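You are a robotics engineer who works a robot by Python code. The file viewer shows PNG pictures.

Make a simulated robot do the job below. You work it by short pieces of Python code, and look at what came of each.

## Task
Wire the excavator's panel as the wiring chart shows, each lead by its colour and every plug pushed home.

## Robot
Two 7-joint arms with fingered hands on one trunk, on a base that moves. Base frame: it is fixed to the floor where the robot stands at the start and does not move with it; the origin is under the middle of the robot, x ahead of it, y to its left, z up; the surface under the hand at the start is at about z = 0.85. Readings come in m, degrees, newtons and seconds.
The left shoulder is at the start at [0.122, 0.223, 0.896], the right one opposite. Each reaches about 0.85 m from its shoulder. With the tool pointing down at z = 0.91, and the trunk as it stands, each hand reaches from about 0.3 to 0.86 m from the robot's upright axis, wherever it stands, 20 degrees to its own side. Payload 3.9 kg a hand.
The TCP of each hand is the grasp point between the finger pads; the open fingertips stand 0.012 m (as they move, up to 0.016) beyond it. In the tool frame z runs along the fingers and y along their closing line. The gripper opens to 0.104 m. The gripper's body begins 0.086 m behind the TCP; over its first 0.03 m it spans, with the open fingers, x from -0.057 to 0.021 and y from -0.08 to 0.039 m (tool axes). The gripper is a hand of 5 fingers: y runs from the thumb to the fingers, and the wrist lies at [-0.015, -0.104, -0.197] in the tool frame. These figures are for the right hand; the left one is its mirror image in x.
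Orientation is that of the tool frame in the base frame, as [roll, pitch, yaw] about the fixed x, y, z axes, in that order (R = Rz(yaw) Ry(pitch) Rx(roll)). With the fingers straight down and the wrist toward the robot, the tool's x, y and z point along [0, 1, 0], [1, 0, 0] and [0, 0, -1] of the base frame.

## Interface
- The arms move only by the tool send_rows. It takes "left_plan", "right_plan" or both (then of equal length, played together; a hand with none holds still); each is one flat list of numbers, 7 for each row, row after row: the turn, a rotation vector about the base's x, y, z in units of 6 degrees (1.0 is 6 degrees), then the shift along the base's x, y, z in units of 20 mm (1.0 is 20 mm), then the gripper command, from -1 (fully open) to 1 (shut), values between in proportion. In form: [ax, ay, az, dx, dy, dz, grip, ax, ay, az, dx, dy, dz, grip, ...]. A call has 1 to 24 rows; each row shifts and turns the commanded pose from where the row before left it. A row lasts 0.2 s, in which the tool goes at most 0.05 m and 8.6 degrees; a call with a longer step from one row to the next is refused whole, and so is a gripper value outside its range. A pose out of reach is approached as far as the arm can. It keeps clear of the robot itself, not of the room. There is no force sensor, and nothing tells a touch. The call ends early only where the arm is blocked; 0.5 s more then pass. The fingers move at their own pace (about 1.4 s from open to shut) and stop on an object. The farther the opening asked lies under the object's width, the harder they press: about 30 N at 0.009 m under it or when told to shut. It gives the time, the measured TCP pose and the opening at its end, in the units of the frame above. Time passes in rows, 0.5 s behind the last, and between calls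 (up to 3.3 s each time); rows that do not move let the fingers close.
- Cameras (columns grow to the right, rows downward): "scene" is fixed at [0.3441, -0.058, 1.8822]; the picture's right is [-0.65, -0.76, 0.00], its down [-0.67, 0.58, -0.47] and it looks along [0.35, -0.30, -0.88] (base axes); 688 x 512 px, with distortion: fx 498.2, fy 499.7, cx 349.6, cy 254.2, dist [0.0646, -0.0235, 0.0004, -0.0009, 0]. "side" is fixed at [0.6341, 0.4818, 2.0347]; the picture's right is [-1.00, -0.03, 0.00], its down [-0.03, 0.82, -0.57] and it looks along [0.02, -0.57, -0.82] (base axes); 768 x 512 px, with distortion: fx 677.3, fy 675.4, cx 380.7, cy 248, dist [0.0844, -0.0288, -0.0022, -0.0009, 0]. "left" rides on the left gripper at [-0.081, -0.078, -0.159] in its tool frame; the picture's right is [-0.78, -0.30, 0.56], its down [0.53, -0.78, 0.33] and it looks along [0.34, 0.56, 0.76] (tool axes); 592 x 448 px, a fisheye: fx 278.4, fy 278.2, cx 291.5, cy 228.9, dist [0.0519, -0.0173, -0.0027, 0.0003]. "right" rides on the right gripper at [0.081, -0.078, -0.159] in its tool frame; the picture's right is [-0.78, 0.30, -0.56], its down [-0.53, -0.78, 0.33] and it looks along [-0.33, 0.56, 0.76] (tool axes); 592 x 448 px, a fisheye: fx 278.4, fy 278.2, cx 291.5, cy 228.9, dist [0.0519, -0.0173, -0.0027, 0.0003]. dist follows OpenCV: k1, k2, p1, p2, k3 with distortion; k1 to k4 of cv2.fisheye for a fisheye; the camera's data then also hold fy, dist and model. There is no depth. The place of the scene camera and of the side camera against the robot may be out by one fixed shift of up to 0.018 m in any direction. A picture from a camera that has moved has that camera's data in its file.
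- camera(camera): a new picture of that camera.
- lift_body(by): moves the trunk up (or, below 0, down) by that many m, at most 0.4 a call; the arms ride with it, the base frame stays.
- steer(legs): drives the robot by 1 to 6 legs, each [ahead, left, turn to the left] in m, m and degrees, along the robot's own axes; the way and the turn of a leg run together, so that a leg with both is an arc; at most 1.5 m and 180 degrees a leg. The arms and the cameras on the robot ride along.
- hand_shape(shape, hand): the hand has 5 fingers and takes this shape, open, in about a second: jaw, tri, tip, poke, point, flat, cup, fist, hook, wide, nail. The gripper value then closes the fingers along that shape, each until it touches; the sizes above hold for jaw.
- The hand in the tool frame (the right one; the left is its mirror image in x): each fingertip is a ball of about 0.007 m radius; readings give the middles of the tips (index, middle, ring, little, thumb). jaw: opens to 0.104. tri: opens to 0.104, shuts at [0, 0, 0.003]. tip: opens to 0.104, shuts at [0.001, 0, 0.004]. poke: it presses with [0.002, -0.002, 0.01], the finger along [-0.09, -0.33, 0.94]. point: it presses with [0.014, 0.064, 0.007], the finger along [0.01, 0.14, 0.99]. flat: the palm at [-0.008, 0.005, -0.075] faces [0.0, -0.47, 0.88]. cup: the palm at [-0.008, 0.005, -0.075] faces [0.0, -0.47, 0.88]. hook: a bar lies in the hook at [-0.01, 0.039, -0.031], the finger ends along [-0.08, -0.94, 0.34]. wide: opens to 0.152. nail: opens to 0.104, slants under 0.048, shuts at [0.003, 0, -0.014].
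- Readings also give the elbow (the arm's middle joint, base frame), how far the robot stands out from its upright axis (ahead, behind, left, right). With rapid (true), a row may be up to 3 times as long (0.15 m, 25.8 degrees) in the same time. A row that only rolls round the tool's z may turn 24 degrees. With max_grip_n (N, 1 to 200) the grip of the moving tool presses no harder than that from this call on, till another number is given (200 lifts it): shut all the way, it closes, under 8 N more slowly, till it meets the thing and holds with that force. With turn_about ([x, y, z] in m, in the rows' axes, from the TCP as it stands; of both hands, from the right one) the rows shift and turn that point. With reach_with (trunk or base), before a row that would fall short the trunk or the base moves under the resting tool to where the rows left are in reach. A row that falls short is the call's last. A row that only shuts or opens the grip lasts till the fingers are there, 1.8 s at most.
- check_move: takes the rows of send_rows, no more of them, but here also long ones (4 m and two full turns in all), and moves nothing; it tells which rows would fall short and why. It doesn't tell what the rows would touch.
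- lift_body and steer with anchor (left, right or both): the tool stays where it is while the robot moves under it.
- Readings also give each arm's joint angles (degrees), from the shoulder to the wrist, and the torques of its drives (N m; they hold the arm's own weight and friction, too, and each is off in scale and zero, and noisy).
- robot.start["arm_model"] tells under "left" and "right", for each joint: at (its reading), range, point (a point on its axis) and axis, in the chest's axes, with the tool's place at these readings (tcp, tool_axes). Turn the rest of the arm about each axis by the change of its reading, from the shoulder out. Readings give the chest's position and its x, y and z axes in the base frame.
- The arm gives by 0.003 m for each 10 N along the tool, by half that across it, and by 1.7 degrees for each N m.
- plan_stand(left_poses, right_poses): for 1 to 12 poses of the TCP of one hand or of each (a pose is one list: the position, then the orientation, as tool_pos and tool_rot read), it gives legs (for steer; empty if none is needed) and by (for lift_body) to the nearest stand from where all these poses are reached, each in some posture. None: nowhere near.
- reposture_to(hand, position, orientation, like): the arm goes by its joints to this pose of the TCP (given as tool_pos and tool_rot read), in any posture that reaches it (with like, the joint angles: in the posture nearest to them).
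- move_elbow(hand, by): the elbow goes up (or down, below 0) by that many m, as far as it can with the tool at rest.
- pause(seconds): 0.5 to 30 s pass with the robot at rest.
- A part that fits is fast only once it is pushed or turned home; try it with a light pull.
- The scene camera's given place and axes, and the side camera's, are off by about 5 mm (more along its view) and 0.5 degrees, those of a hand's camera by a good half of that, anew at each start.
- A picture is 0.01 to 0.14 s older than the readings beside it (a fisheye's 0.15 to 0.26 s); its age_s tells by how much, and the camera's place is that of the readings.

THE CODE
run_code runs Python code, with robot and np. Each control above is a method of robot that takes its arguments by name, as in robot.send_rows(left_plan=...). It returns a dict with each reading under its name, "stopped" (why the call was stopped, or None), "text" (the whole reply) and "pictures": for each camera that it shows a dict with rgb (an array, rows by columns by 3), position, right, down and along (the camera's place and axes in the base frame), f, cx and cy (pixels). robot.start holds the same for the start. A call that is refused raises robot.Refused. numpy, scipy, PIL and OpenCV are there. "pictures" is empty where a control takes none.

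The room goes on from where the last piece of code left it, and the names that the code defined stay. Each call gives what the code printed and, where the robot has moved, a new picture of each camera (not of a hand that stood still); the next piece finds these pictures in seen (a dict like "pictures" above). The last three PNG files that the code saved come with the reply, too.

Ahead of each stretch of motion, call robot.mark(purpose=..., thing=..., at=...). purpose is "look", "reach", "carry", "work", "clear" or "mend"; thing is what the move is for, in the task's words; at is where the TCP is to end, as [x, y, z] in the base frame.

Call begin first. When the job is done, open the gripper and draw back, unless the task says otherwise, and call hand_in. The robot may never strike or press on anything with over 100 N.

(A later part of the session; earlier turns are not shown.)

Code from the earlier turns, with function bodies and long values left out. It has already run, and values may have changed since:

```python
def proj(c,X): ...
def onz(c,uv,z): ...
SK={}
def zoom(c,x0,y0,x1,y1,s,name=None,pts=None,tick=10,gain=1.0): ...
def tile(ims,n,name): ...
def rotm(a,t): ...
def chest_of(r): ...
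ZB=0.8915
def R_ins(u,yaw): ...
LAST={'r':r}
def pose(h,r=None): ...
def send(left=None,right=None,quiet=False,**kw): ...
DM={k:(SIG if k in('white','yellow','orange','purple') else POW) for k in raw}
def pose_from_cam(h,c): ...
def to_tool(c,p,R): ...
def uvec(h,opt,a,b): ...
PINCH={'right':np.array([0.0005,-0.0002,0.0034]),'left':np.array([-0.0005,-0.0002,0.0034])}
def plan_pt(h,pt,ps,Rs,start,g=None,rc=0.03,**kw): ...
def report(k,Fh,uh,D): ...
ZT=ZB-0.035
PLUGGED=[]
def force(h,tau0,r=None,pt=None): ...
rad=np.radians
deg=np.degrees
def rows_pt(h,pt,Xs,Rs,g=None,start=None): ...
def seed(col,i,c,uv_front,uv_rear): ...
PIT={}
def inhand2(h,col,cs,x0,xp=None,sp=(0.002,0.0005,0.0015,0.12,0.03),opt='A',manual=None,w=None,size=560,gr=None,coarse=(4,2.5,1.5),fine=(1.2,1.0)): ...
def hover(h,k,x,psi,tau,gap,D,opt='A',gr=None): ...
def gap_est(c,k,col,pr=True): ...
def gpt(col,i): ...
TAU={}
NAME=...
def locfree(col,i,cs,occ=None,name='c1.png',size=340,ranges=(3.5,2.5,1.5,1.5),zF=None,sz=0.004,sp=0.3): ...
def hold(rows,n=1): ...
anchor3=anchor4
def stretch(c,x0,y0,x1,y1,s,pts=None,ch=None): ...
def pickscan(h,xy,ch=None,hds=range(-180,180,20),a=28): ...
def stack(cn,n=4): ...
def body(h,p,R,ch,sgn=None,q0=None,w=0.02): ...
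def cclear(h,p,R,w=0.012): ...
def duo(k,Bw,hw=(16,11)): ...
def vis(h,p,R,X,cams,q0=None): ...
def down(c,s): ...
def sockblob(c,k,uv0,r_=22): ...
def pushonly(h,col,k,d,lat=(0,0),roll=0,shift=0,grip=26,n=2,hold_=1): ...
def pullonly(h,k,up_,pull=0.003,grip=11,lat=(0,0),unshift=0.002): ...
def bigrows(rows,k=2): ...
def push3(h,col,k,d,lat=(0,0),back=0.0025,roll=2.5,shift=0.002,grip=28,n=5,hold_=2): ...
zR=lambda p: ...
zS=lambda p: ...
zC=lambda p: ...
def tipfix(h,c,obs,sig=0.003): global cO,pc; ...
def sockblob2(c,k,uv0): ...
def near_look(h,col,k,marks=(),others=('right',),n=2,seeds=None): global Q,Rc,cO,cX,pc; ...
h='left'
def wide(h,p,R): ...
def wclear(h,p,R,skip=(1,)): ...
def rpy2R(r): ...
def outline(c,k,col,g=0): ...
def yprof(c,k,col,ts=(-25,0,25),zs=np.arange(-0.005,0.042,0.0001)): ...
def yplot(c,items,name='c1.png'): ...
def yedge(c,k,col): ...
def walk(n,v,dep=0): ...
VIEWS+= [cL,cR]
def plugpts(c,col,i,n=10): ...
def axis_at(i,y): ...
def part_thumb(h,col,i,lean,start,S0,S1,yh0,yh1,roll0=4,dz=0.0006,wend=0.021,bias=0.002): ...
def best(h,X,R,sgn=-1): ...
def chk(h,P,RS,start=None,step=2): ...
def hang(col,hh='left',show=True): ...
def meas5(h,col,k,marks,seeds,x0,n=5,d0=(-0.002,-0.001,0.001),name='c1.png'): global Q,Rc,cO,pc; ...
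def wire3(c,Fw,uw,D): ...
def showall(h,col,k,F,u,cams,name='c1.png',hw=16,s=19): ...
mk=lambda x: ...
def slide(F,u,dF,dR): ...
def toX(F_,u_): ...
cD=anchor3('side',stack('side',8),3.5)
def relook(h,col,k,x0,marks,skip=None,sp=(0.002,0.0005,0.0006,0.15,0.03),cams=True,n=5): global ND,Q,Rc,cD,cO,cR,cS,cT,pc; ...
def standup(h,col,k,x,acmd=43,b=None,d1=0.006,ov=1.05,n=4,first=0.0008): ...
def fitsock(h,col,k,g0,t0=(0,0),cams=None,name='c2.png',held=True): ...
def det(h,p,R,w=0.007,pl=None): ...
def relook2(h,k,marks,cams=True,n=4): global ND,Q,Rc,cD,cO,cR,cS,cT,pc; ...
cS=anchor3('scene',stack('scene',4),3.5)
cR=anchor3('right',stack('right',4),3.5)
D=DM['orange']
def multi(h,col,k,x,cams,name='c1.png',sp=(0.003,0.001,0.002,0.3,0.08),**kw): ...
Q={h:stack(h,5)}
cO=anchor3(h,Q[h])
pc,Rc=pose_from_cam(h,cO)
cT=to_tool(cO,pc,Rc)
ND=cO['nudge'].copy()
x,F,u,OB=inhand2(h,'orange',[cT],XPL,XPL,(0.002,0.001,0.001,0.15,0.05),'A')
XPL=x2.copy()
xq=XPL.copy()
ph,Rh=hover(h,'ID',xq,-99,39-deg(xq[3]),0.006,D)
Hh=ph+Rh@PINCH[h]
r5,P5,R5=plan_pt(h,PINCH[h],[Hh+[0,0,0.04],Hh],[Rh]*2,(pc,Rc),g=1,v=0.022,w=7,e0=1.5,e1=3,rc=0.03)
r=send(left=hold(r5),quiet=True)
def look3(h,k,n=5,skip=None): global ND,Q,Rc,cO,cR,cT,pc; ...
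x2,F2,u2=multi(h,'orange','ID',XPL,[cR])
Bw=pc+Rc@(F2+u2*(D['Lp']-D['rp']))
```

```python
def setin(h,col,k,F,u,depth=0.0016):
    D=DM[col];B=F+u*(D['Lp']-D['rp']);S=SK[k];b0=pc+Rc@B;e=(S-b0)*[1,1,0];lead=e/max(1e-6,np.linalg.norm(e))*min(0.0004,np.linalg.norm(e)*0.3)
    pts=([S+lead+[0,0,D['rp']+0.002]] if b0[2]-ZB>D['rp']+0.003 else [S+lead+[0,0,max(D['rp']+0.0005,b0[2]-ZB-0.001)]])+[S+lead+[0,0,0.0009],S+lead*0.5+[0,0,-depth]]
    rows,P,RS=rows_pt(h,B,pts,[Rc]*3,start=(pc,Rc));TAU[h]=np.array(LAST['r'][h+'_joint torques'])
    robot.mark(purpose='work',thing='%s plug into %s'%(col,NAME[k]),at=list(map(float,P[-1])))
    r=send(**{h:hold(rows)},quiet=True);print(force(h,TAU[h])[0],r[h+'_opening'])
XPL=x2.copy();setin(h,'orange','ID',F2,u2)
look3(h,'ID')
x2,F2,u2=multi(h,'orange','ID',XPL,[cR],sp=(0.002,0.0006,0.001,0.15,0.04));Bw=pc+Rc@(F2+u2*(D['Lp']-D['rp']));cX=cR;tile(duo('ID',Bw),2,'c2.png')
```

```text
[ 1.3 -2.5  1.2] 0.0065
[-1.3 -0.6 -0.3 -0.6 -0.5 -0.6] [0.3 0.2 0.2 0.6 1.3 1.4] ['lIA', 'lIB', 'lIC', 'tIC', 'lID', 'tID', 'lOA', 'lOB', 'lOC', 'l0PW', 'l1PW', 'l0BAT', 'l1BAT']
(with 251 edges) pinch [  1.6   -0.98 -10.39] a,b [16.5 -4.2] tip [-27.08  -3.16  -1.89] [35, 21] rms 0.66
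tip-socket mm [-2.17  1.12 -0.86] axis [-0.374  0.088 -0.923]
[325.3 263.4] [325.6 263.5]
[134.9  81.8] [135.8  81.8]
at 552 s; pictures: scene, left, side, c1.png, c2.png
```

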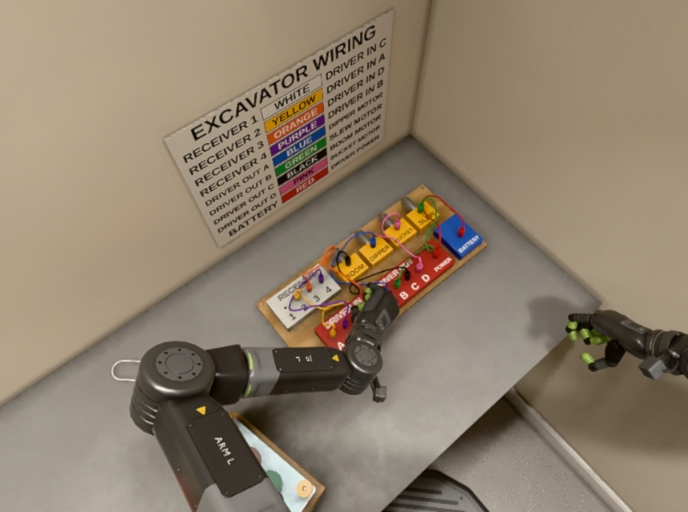

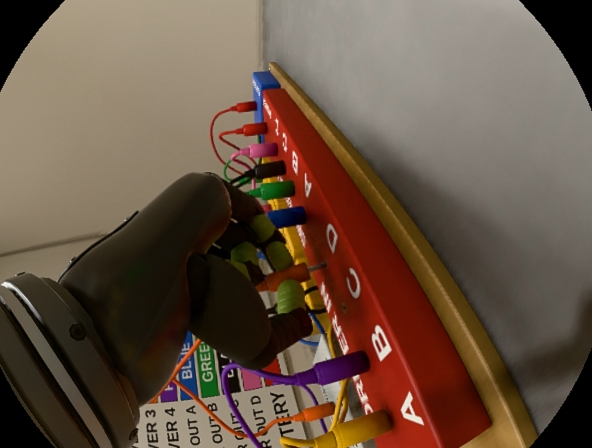

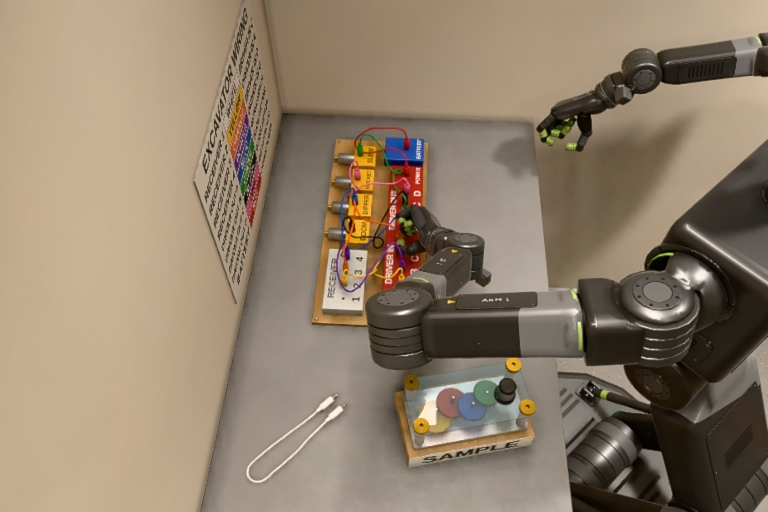

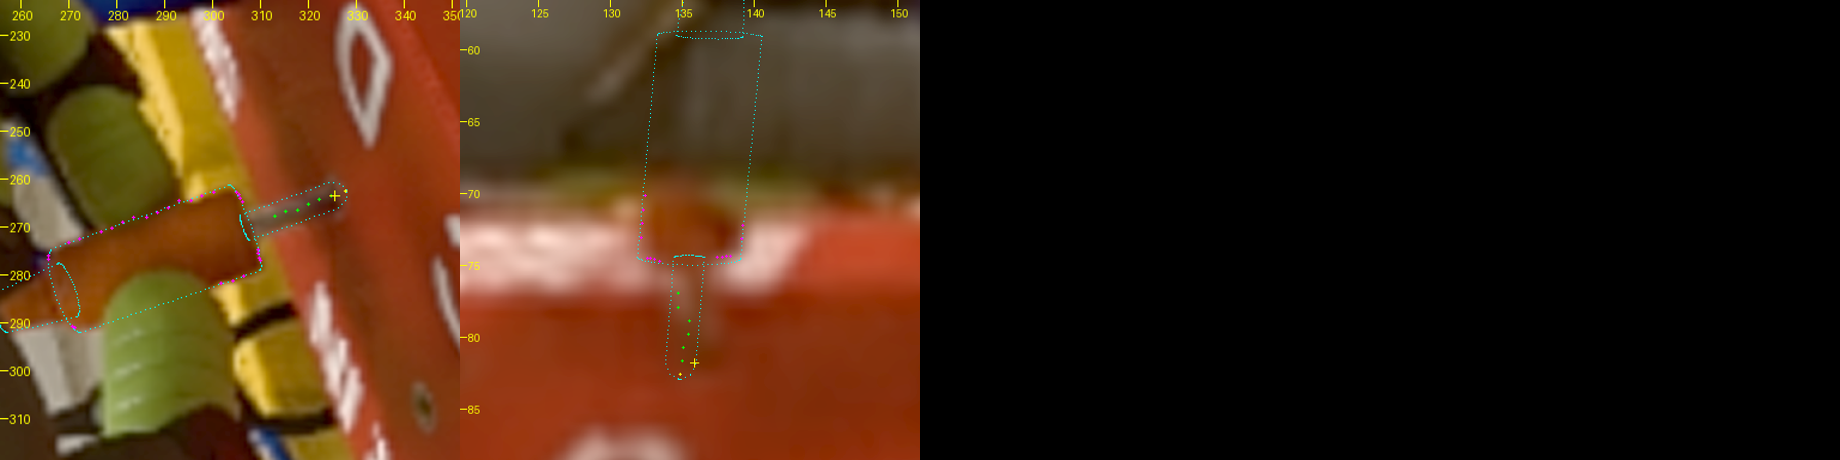

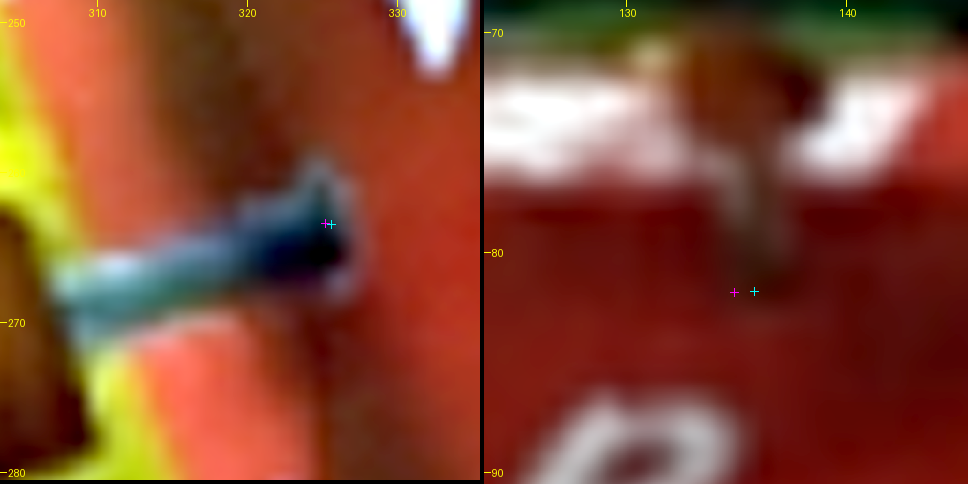

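```python
Fb,ub=slide(F2,u2,0.0011,0.0);xb=toX(Fb,ub);print(np.round(xb[:3]*1000,1),deg(xb[3:]));report('ID',Fb,ub,D)
rows,P,RS=standup(h,'orange','ID',xb,acmd=41,b=-2.5,d1=0.0024,ov=1.15,first=0.0006)
robot.mark(purpose='work',thing='orange plug into DRIVER IN D',at=list(map(float,P[-1])))
r=send(left=hold(rows),quiet=True);print(force(h,TAU[h])[0],r['left_opening'],r['left_fingertips'][0],r['left_fingertips'][4])
look3(h,'ID');cD=anchor3('side',stack('side',6),3.5);cS=anchor3('scene',stack('scene',6),3.5)
xs,Fw,uw=fitsock(h,'orange','ID',0.0107,(0.03,0.0),cams=[cR])
showall(h,'orange','ID',Rc.T@(Fw-pc),Rc.T@uw,[cR,cD,cS],hw=19,s=16)
```

```text
[  1.8  -0.8 -10.1] [18.7641 -3.1434]
tip-socket mm [-0.83  0.18 -1.3 ] axis [-0.341  0.064 -0.938]
[[ 0.02  0.09  0.   -0.15  0.03  0.    1.  ]
 [ 0.02  0.09 -0.   -0.16  0.03  0.    1.  ]
 [ 0.02  0.09 -0.   -0.16  0.03 -0.02  1.  ]
 [ 0.01  0.04  0.   -0.08  0.01 -0.04  1.  ]] [{'blocks': (19.4, 1), 'plugs': (7.8, 2)}, {'blocks': (19.6, 1), 'plugs': (9.7, 2)}, {'blocks': (19.2, 1), 'plugs': (11.8, 2)}, {'blocks': (18.4, 1), 'plugs': (12.7, 2)}]
[ 1.2 -0.8  2. ] 0.0056 [-0.0026, 0.0093, -0.0133] [-0.0026, -0.0119, -0.0155]
[-1.2 -0.8  0.4  0.  -0.1 -0.5] [0.3 0.2 0.2 0.6 1.5 1.3] ['lIA', 'lIB', 'sIC', 'lIC', 'tIC', 'lID', 'lOA', 'lOB', 'lOC', 'lOD', 'l0PW', 'l1PW', 'l0BAT', 'l1BAT']
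(with 256 edges) one view: gap 10.1 lean [-4.5  0.6] [0.1 0.1]
gap 10.0 lean [-3.  -0.3] fwd -2.9 thumbward -0.7 [0. 0.] [6, 0] | tips mid: along 14.5 back 5.9 thumb 1.1 | mid-socket [-7.   1.9 24.2]
at 553 s; pictures: scene, left, side, c2.png, c1.png
```

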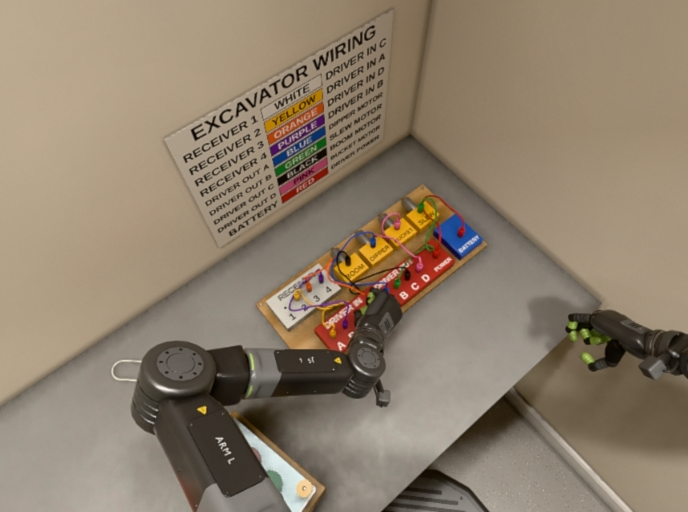

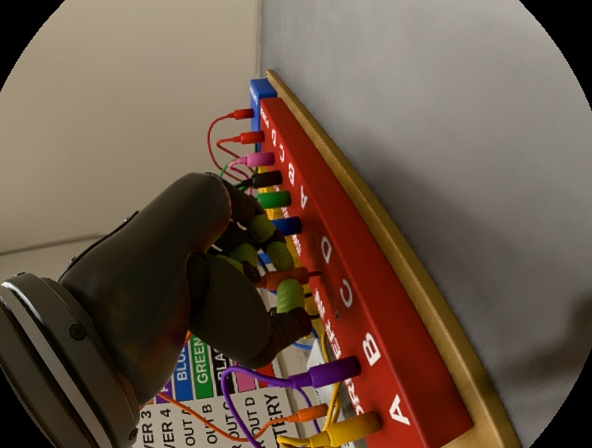

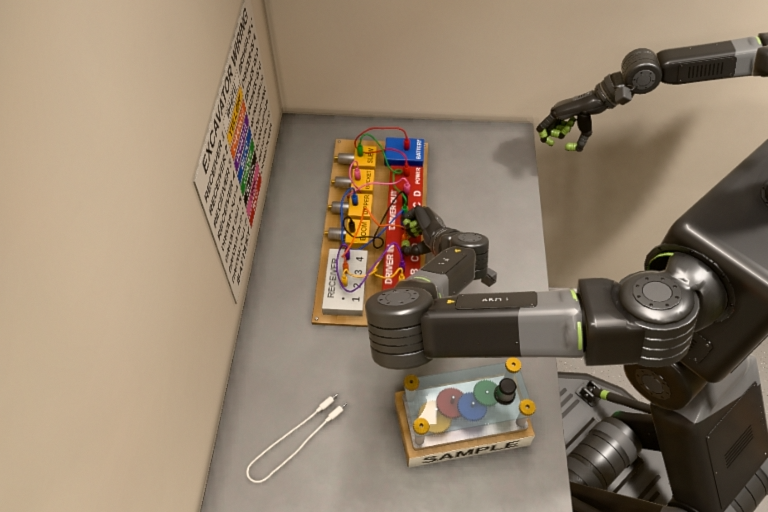

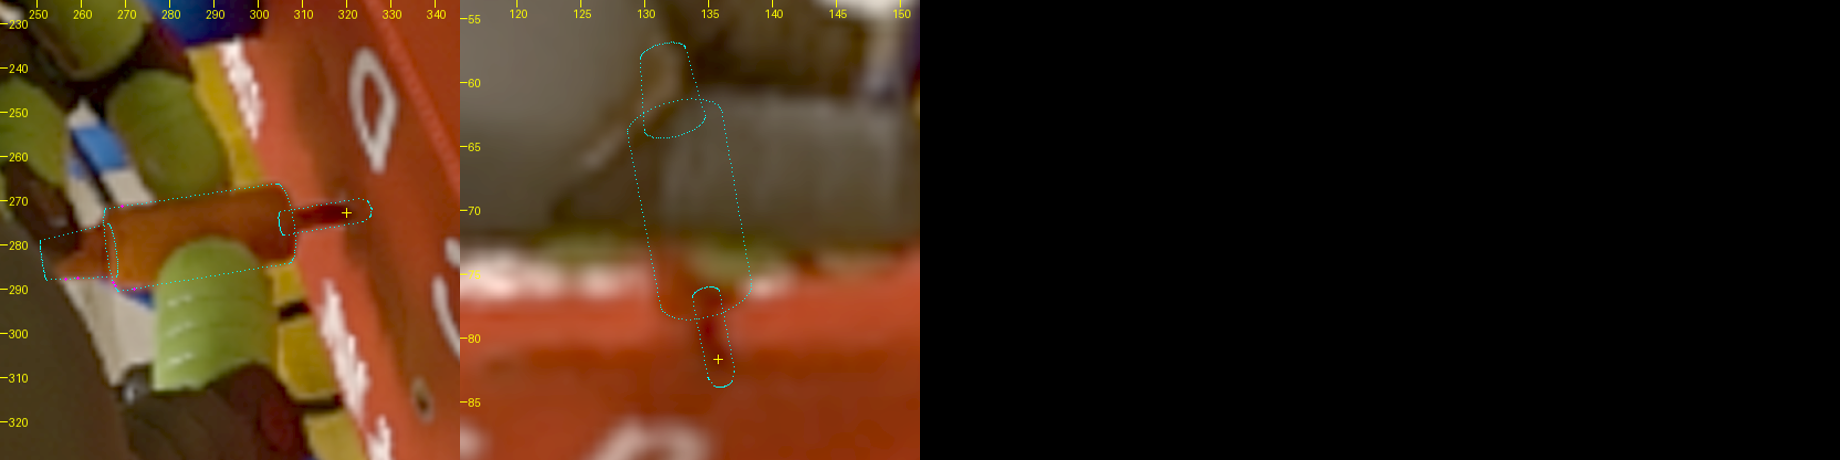

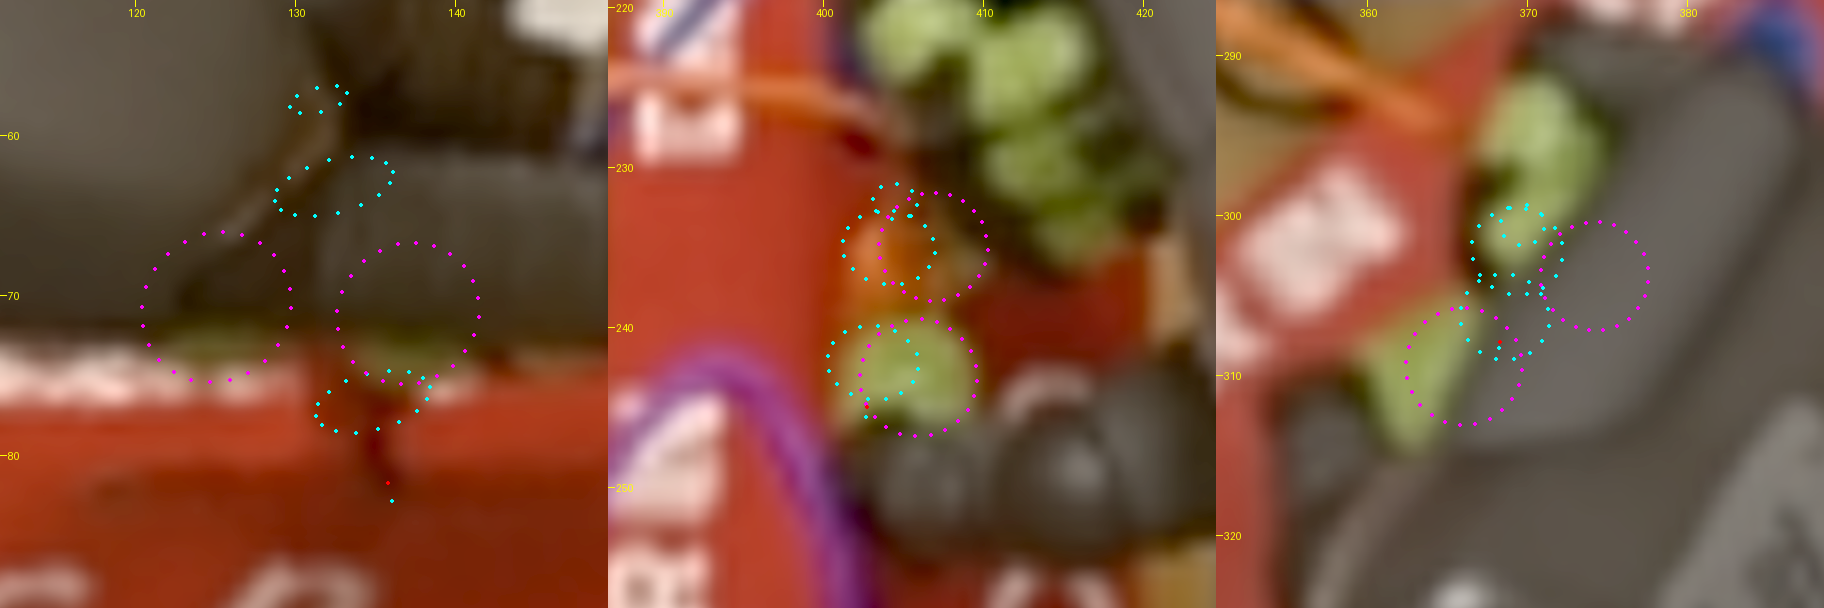

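```python
def press(h,col,k,gap,ease=0.0,back=0.0,shift=0.0015,roll=1.0,yaw=0.0,extra=0.0092,grip=27,side=0.0):
    p_,R_=pose(h);X=p_+R_@PINCH[h];Y=R_[:,1]*[1,1,0];Y/=np.linalg.norm(Y);bk=np.array([Y[1],-Y[0],0]);ax=np.cross(Y,[0,0,1.]);Rz=rotm(np.array([0,0,1.]),rad(yaw));f=np.arange(1,6)/5;d=gap+extra-0.001
    Xs=[X+bk*ease-Y*side+[0,0,-0.001]]+[X+bk*(ease+back*min(1,1.3*f_))-Y*(side+shift*f_)+[0,0,-0.001-d*f_] for f_ in f];Rs=[Rz@R_]+[Rz@rotm(ax,rad(roll)*f_)@R_ for f_ in f]
    rows,P,RS=rows_pt(h,PINCH[h],Xs,Rs,start=(p_,R_))
    robot.mark(purpose='work',thing='%s plug: push home in %s'%(col,NAME[k]),at=list(map(float,P[-1])))
    r=send(**{h:hold(rows,2)},max_grip_n=grip,quiet=True);print('force',force(h,TAU[h])[0],'opening',r[h+'_opening'],'tips',r[h+'_fingertips'][0],r[h+'_fingertips'][4],r['stopped'],'moved',np.round((pose(h)[0]+pose(h)[1]@PINCH[h]-X)*1000,1))
def seatlook(h,k,col,others=()):
    look3(h,k);print(k,end=' ');gap_est(cO,k,col)
    for o,c in others: print(o,end=' ');gap_est(cO,o,c)
    e=pc+Rc@np.array([-0.0028,-0.0024,-0.0136])-SK[k];Y=Rc[:,1]*[1,1,0];Y/=np.linalg.norm(Y);print('pinch-socket',np.round(e*1000,1),'back %.1f thumb %.1f'%(1000*e@[Y[1],-Y[0],0],-1000*e@Y))
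    m=np.round(proj(cO,SK[k]+[0,0,0.015])[0]).astype(int);stretch(cO,m[0]-45,m[1]-65,m[0]+45,m[1]+50,9,pts=list(proj(cO,[SK[k]+[0,0,z] for z in(0,.005,.01,.02,.03)]))).save('c1.png')
press(h,'orange','ID',0.0101,ease=-0.003,back=0.0003)
seatlook(h,'ID','orange',(('IB','purple'),('OA','blue'),('OB','green'),('OC','black')))
```

```text
force [ 0.9 -4.6 12.8] opening 0.0051 tips [-0.0028, 0.0107, -0.0139] [-0.0009, -0.0108, -0.0155] None moved [  2.2  -0.  -11.8]
[-2.3  0.4  0.4 -1.9  0.1 -1.6] [0.5 0.2 0.4 0.6 2.9 1.8] ['lIB', 'lIC', 'lID', 'lOA', 'lOB', 'lOC', 'l0PW', 'l1PW', 'l1BAT']
(with 243 edges) ID edges at [(np.float64(0.3), 48), (np.float64(5.5), 31), (np.float64(4.7), 29)]
IB edges at [(np.float64(0.4), 114), (np.float64(-3.6), 98), (np.float64(-4.9), 77)]
OA edges at [(np.float64(1.2), 77), (np.float64(11.1), 41), (np.float64(-0.3), 27)]
OB edges at [(np.float64(0.7), 83), (np.float64(-5.6), 48), (np.float64(6.2), 11)]
OC edges at [(np.float64(-5.4), 117), (np.float64(0.1), 83), (np.float64(-1.5), 16)]
pinch-socket [-3.9  2.6 11.5] back 4.2 thumb 2.0
at 555 s; pictures: scene, left, side, c1.png
```

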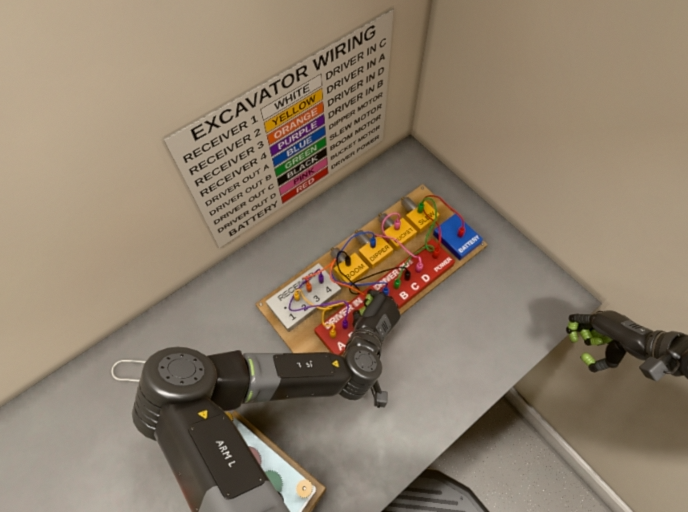

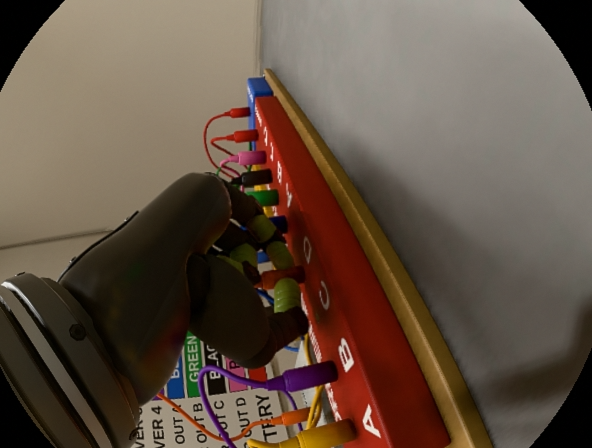

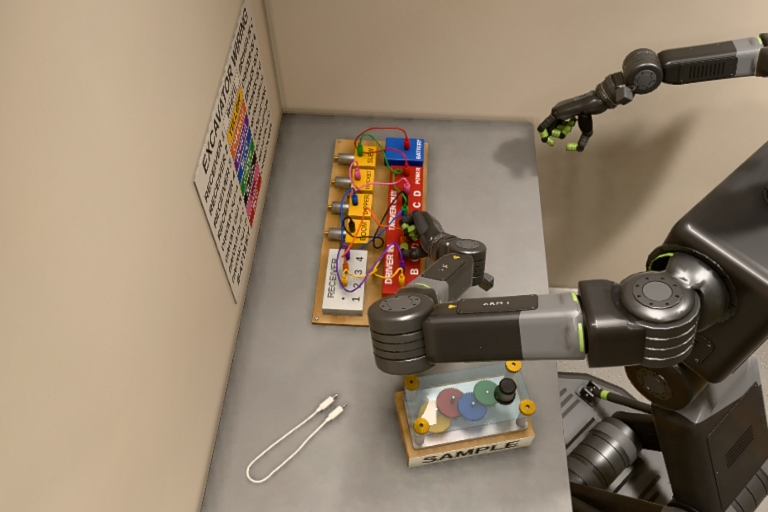

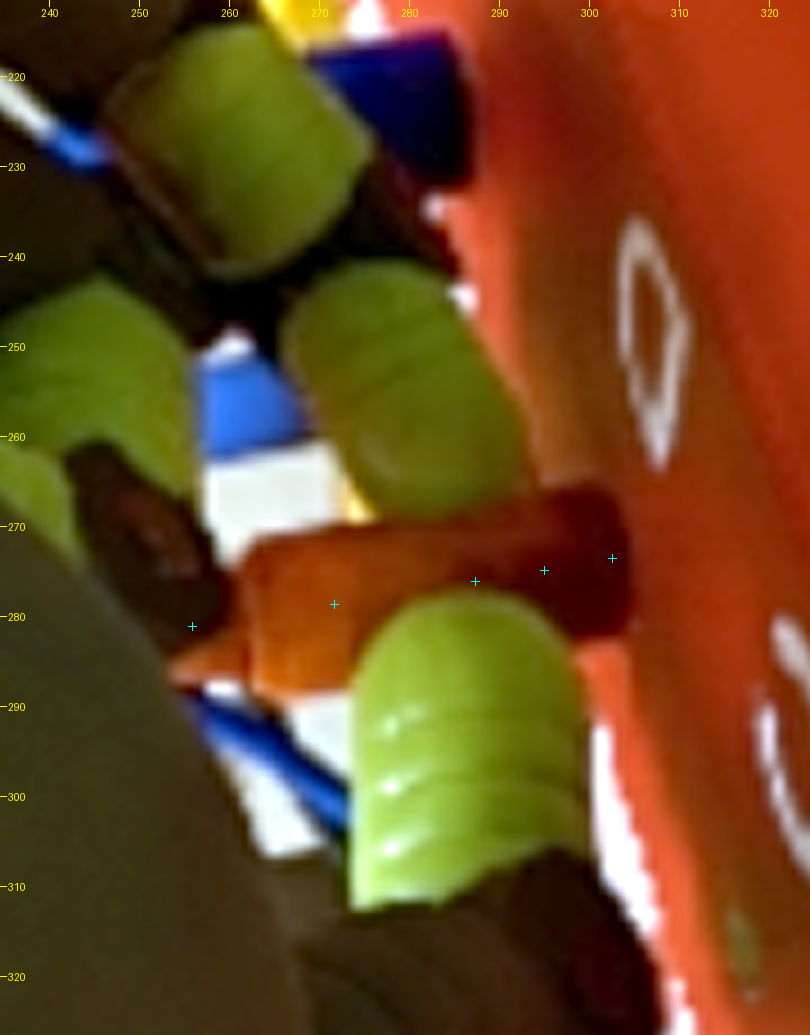

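```python
PLUGGED.append('ID');cPush=cO
Y=Rc[:,1]*[1,1,0];Y/=np.linalg.norm(Y);bk=np.array([Y[1],-Y[0],0])
pullonly(h,'ID',0.0078,lat=tuple(-bk[:2]*0.001),unshift=0.0015)
seatlook(h,'ID','orange',(('IB','purple'),('OA','blue'),('OB','green'),('OC','black')));VIEWS.append(cO)
cD=anchor3('side',stack('side',6),3.5);cS=anchor3('scene',stack('scene',6),3.5)
ims=[zoom(cD,320,200,440,310,7,gain=1.3),zoom(cS,275,225,395,335,7,gain=1.3)];tile(ims,2,'c2.png')
zoom(cR,60,0,220,110,9,'c3.png',gain=1.3,tick=20)
```

```text
pull [ 0.9 -7.1  2.5] [-0.8 -0.6  2.9]
[-1.  -0.6 -0.2  2.2  0.3  0.2] [0.5 0.2 0.4 0.7 2.9 1.7] ['lIB', 'lIC', 'lID', 'lOA', 'lOB', 'lOC', 'lOD', 'l1PW', 'l0BAT', 'l1BAT']
(with 247 edges) ID edges at [(np.float64(0.5), 35), (np.float64(6.1), 22), (np.float64(11.6), 17)]
IB edges at [(np.float64(-4.3), 64), (np.float64(0.3), 61), (np.float64(-5.5), 59)]
OA edges at [(np.float64(13.3), 24), (np.float64(10.6), 21), (np.float64(0.2), 17)]
OB edges at [(np.float64(-4.3), 60), (np.float64(0.4), 24), (np.float64(4.5), 13)]
OC edges at [(np.float64(0.7), 50), (np.float64(-5.5), 43), (np.float64(-4.0), 36)]
pinch-socket [-4.   1.5 15.4] back 4.2 thumb 0.9
at 556 s; pictures: scene, left, side, c1.png, c2.png, c3.png
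```

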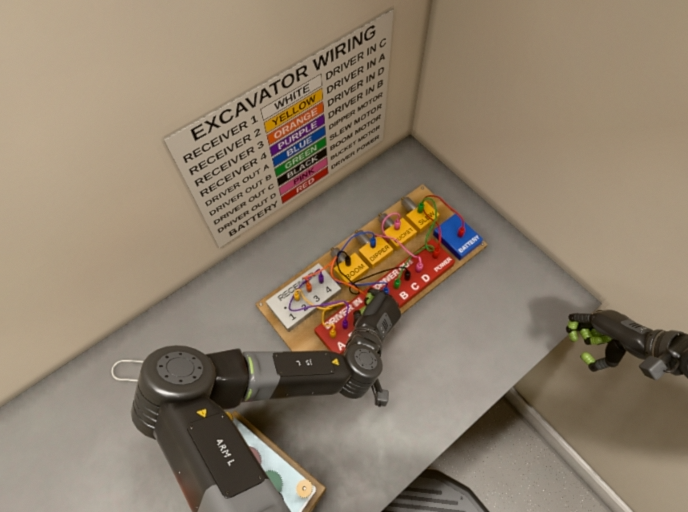

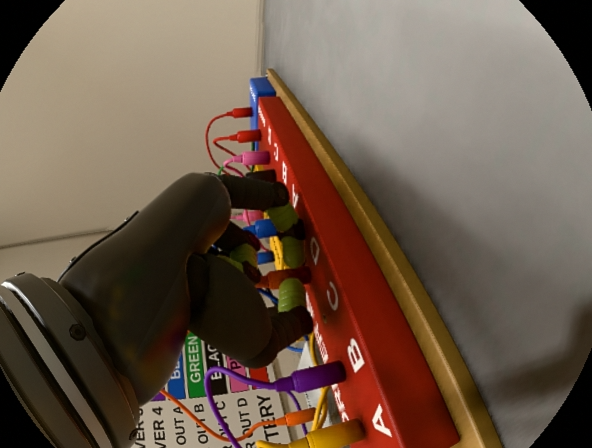

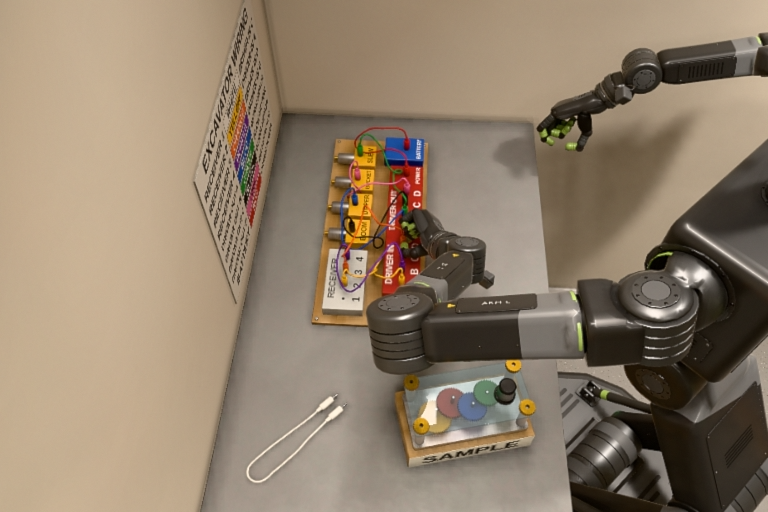

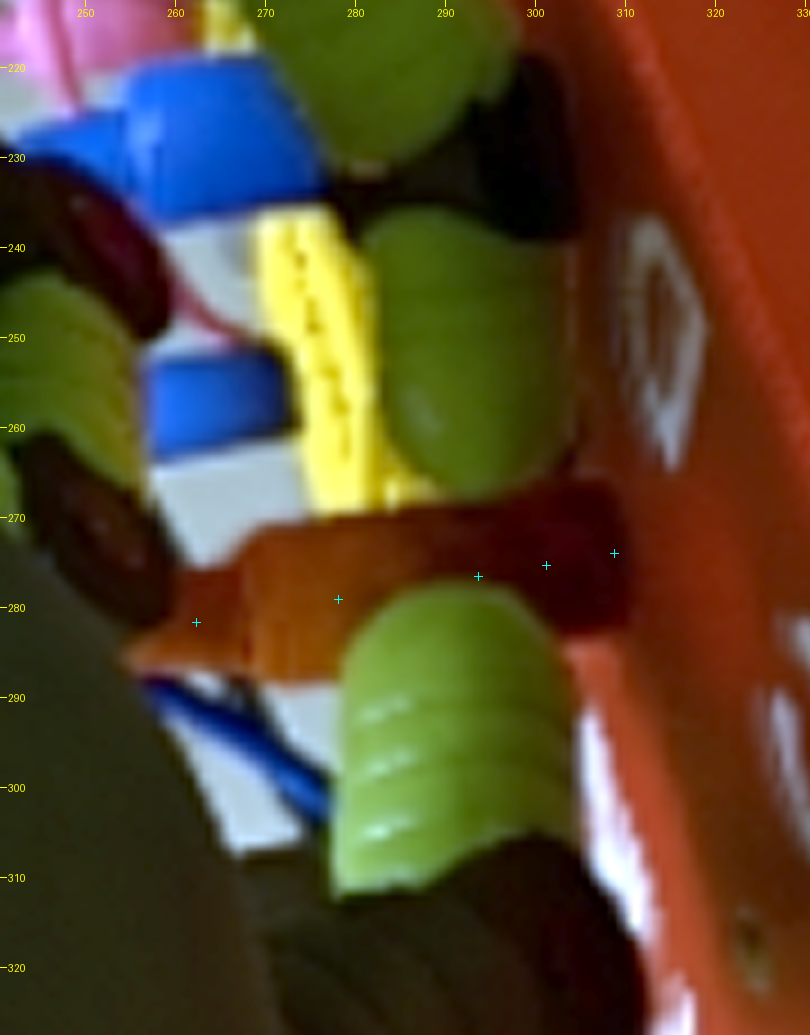

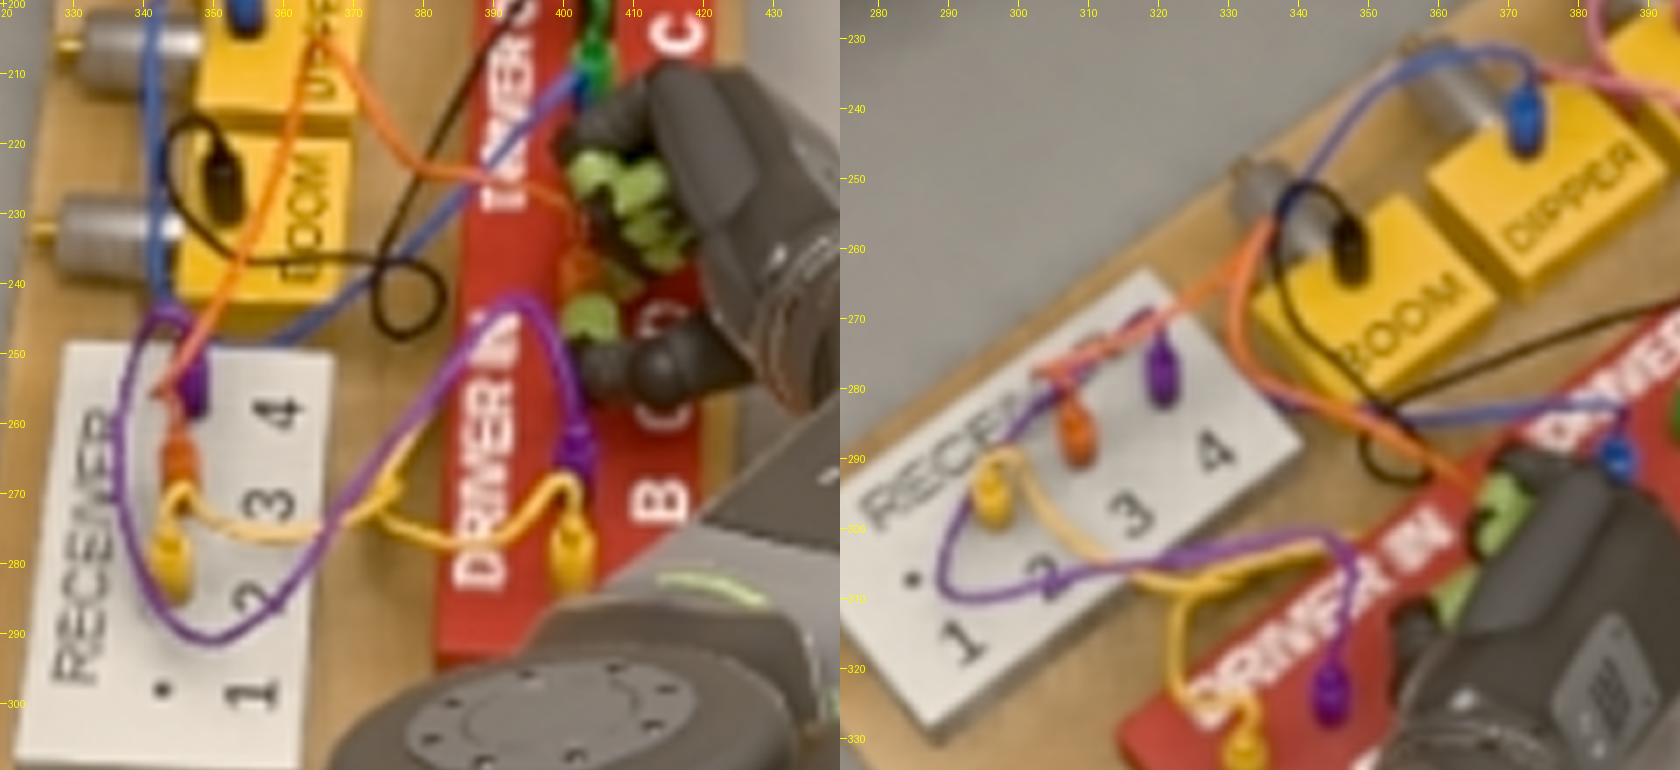

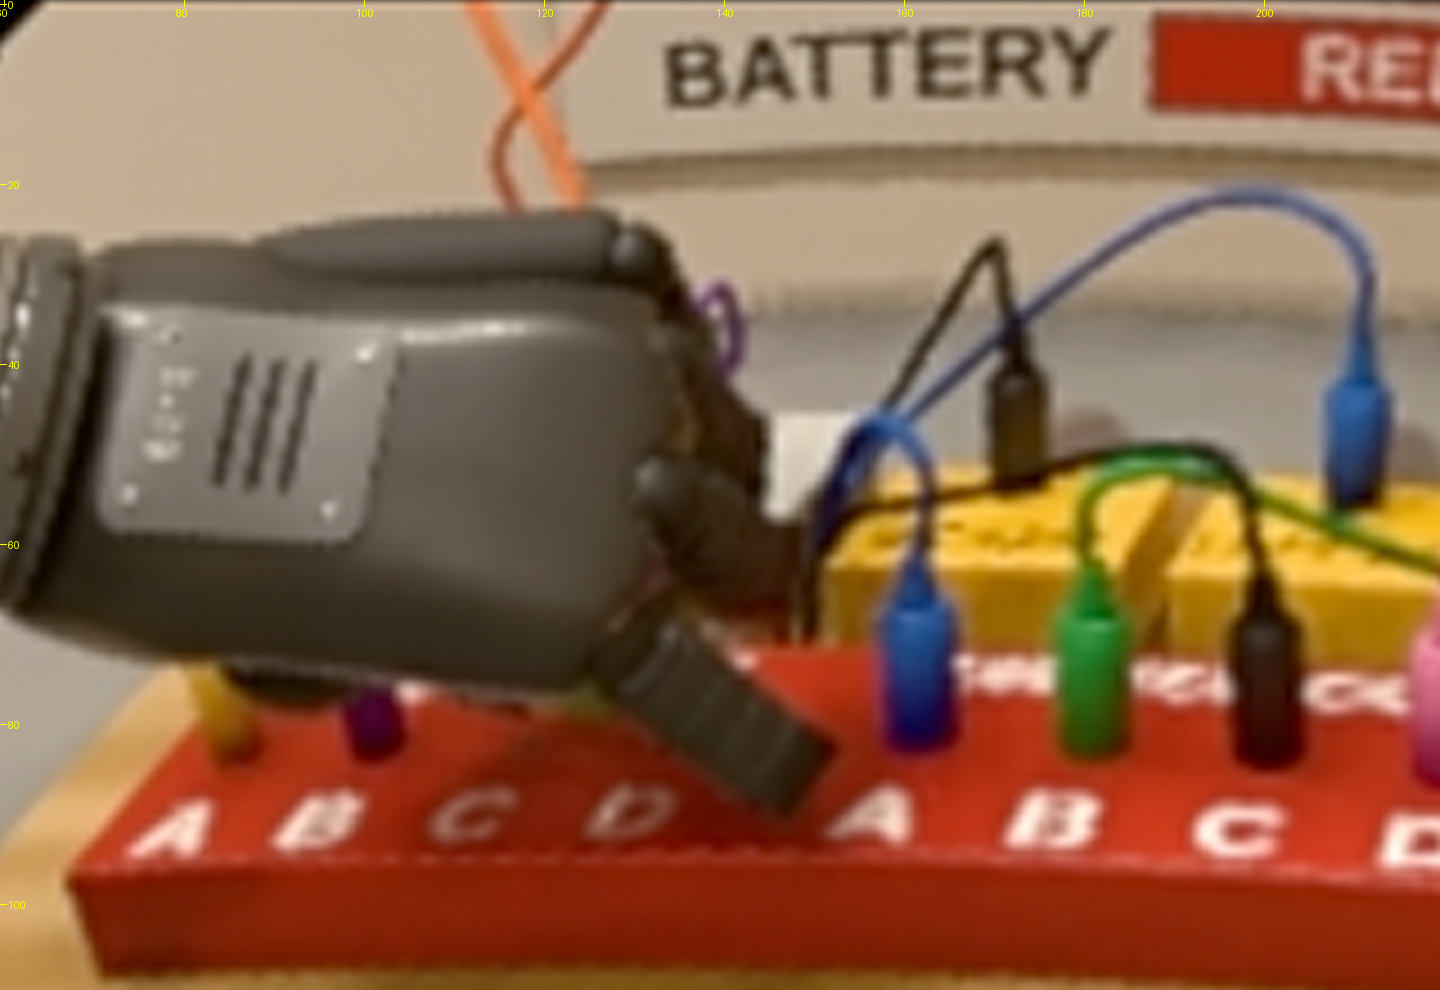

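```python
print(LAST['r']['left_fingertips'],LAST['r']['left_opening'])
zoom(cD,235,380,360,495,9,'c1.png')
```

```text
[[-0.0119, 0.0073, -0.0141], [0.0085, -0.0019, -0.0592], [0.0244, -0.0049, -0.0656], [0.0374, -0.0054, -0.0712], [-0.0034, -0.0119, -0.0141]] 0.0048
at 556 s; pictures: c1.png
```

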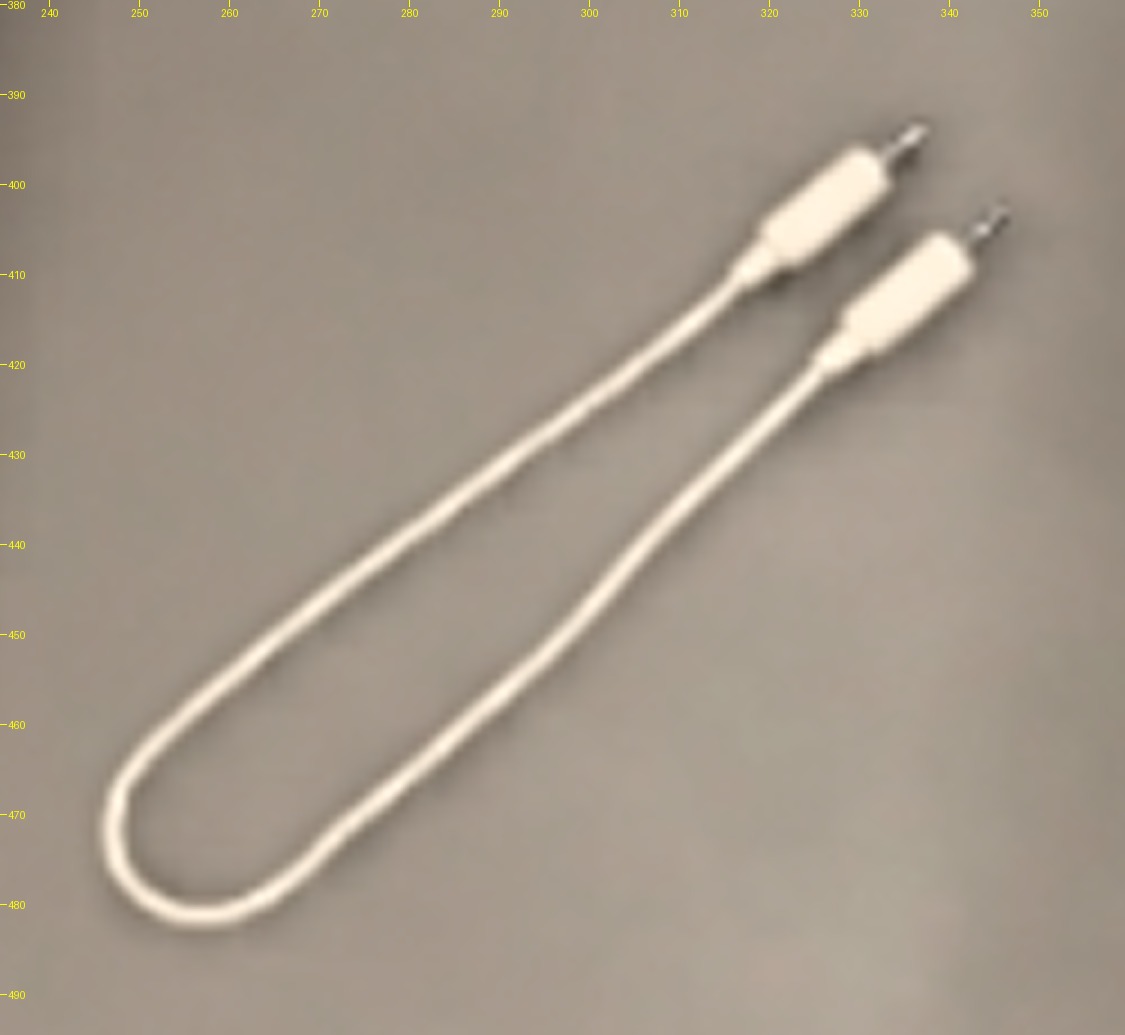

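```python
seed('white',0,cD,(340.8,407.3),(330,417));seed('white',1,cD,(331.8,397.8),(321,407));PIT['white',0]=0;PIT['white',1]=0
ims=locfree('white',0,[cD,cR],name=None,sz=0.0005,sp=0.01)+locfree('white',1,[cD,cR],name=None,sz=0.0005,sp=0.01);tile(ims,4,'c1.png')
uvs=[(321,407),(312,414.5),(300,424.5),(280,439),(260,454.5),(249.5,464.5),(247,472),(250,479),(257,481.2),(265,478.7),(275,469.7),(295,452.5),(308,438),(324,423),(330,417)]
Wp=np.array([onz(cD,uv,ZT+0.002) for uv in uvs]);print('cord length',np.linalg.norm(np.diff(Wp,axis=0),axis=1).sum(),Wp[7])
ch=chest_of(LAST['r'])
for i in(0,1): print(gpt('white',i));pickscan(h,gpt('white',i)[:2],hds=range(-240,-90,15))
pickscan(h,(0.73,-0.01),hds=range(-280,-90,15))
xq=XPL.copy();xq[3]=rad(20);xq[4]=rad(-3)
for k,psis in(('R1',range(-150,-99,10)),('IC',list(range(-150,-125,5))+list(range(-60,-29,5)))):
    for psi in psis:
        ph,Rh=hover(h,k,xq,psi,39-20,0.001,D);R_=R_ins(uvec(h,'A',rad(41),rad(-3)),psi);ps=SK[k]+[0,0,0.013]-R_@xq[:3];b=body(h,ps,R_,ch,sgn=-1);b2=body(h,ps,R_,ch,sgn=1)
        f_=lambda d:{a:v for a,v in d.items() if not a.startswith('blocks')}
        print(k,psi,f_(det(h,ph,Rh)),'|',f_(det(h,ps,R_)),np.round(ph+Rh@np.array([-0.081,-0.078,-0.159]),3),vis(h,ph,Rh,SK[k]+[0,0,0.003],[cR,cS,cD]),round(b[1]),round(b2[1]))
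```

```text
white 0 [0.7222 0.0233 0.857 ] -133.78508482270206
white 1 [0.7399 0.0055 0.857 ] -134.86931160437766
white 0 [0.722  0.0232 0.8564] [-135.6    0.2] moved [-0.2 -0.1 -0.6] [45, 43] rms 0.59 pin over table 3.6
white 1 [0.7387 0.0103 0.8683] [-138.7    6.3] moved [-1.2  4.8 11.3] [47, 42] rms 2.77 pin over table 16.8
cord length 0.36187503243603614 [0.8676 0.154  0.8531]
[0.7334 0.0344 0.8563]
left [0.7334 0.0344] -240:13- -225:12+ -210:18+ -195:28+ -180:39+ -165:52+ -150:55+ -135:48+ -120:41+ -105:34+
[0.7506 0.0208 0.8665]
left [0.7506 0.0208] -195:16- -180:35+ -165:48+ -150:57+ -135:49+ -120:40+ -105:31+
left (0.73, -0.01) -280:24+ -265:16+ -250:13- -235:11+ -220:16+ -205:25+ -190:35+ -175:47+ -160:51+ -145:45+ -130:36+ -115:22- -100:21+
R1 -150 {'R2': (10.1, 0)} | {} [ 0.721 -0.016  0.942] [12, 3, -10] 22 41
R1 -140 {'R2': (8.4, 0)} | {} [ 0.691 -0.021  0.942] [12, 0, -16] 25 33
R1 -130 {'R2': (7.2, 0)} | {} [ 0.662 -0.031  0.942] [14, -4, -17] 19 25
R1 -120 {'R2': (4.7, 2)} | {'R2': (11.8, 2)} [ 0.636 -0.045  0.942] [17, -8, -10] 22 22
R1 -110 {'R2': (-0.1, 2)} | {'R2': (6.9, 2)} [ 0.612 -0.064  0.942] [19, -10, 1] 19 19
R1 -100 {'R2': (-4.7, 2)} | {'R2': (1.8, 2)} [ 0.592 -0.087  0.942] [20, -10, 2] 17 15
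IC -150 {'IB': (7.8, 28), 'ID': (10.1, 0)} | {'IA': (0.5, 8), 'IB': (-0.3, 28)} [ 0.606 -0.118  0.942] [8, -6, -23] 23 30
IC -145 {'IB': (9.1, 28), 'ID': (9.2, 0)} | {'IA': (-2.0, 8), 'IB': (2.2, 28)} [ 0.591 -0.12   0.942] [8, -7, -26] 21 28
IC -140 {'IB': (9.6, 7), 'ID': (8.4, 0)} | {'IA': (-3.2, 8), 'IB': (2.7, 6)} [ 0.576 -0.123  0.942] [9, -9, -25] 24 27
IC -135 {'IB': (8.0, 7), 'ID': (7.7, 0)} | {'IA': (-3.0, 8), 'IB': (0.0, 6)} [ 0.561 -0.127  0.942] [10, -10, -21] 26 26
IC -130 {'IB': (6.6, 7), 'ID': (7.1, 0)} | {'IA': (-1.4, 8), 'IB': (-2.6, 6)} [ 0.547 -0.132  0.942] [11, -11, -15] 26 26
IC -60 {'IB': (2.5, 6), 'ID': (4.3, 2)} | {'IB': (9.5, 6), 'OA': (10.7, 3), 'ID': (-7.7, 2)} [ 0.443 -0.303  0.942] [18, 0, -2] 22 11
IC -55 {'IB': (4.8, 6), 'ID': (6.8, 2)} | {'OA': (11.2, 3), 'ID': (-5.2, 2)} [ 0.444 -0.318  0.942] [18, 1, -2] 19 12
IC -50 {'IB': (7.1, 6), 'ID': (9.2, 2)} | {'ID': (-2.6, 2)} [ 0.447 -0.333  0.942] [18, 0, -2] 19 14
IC -45 {'IB': (9.3, 6), 'ID': (11.6, 2)} | {'ID': (-0.0, 2)} [ 0.451 -0.348  0.942] [19, -1, -28] 17 17
IC -40 {'IB': (9.8, 1)} | {'ID': (2.5, 2)} [ 0.457 -0.362  0.942] [16, -13, -27] 15 15
IC -35 {'IB': (10.2, 1), 'ID': (10.5, 28)} | {'ID': (4.0, 28)} [ 0.464 -0.376  0.942] [4, -30, -1] 16 16
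IC -30 {'IB': (10.8, 1), 'ID': (9.0, 28)} | {'OA': (10.9, 5), 'ID': (1.4, 28)} [ 0.472 -0.389  0.942] [-5, -34, 3] 16 16
at 556 s; pictures: c1.png
```

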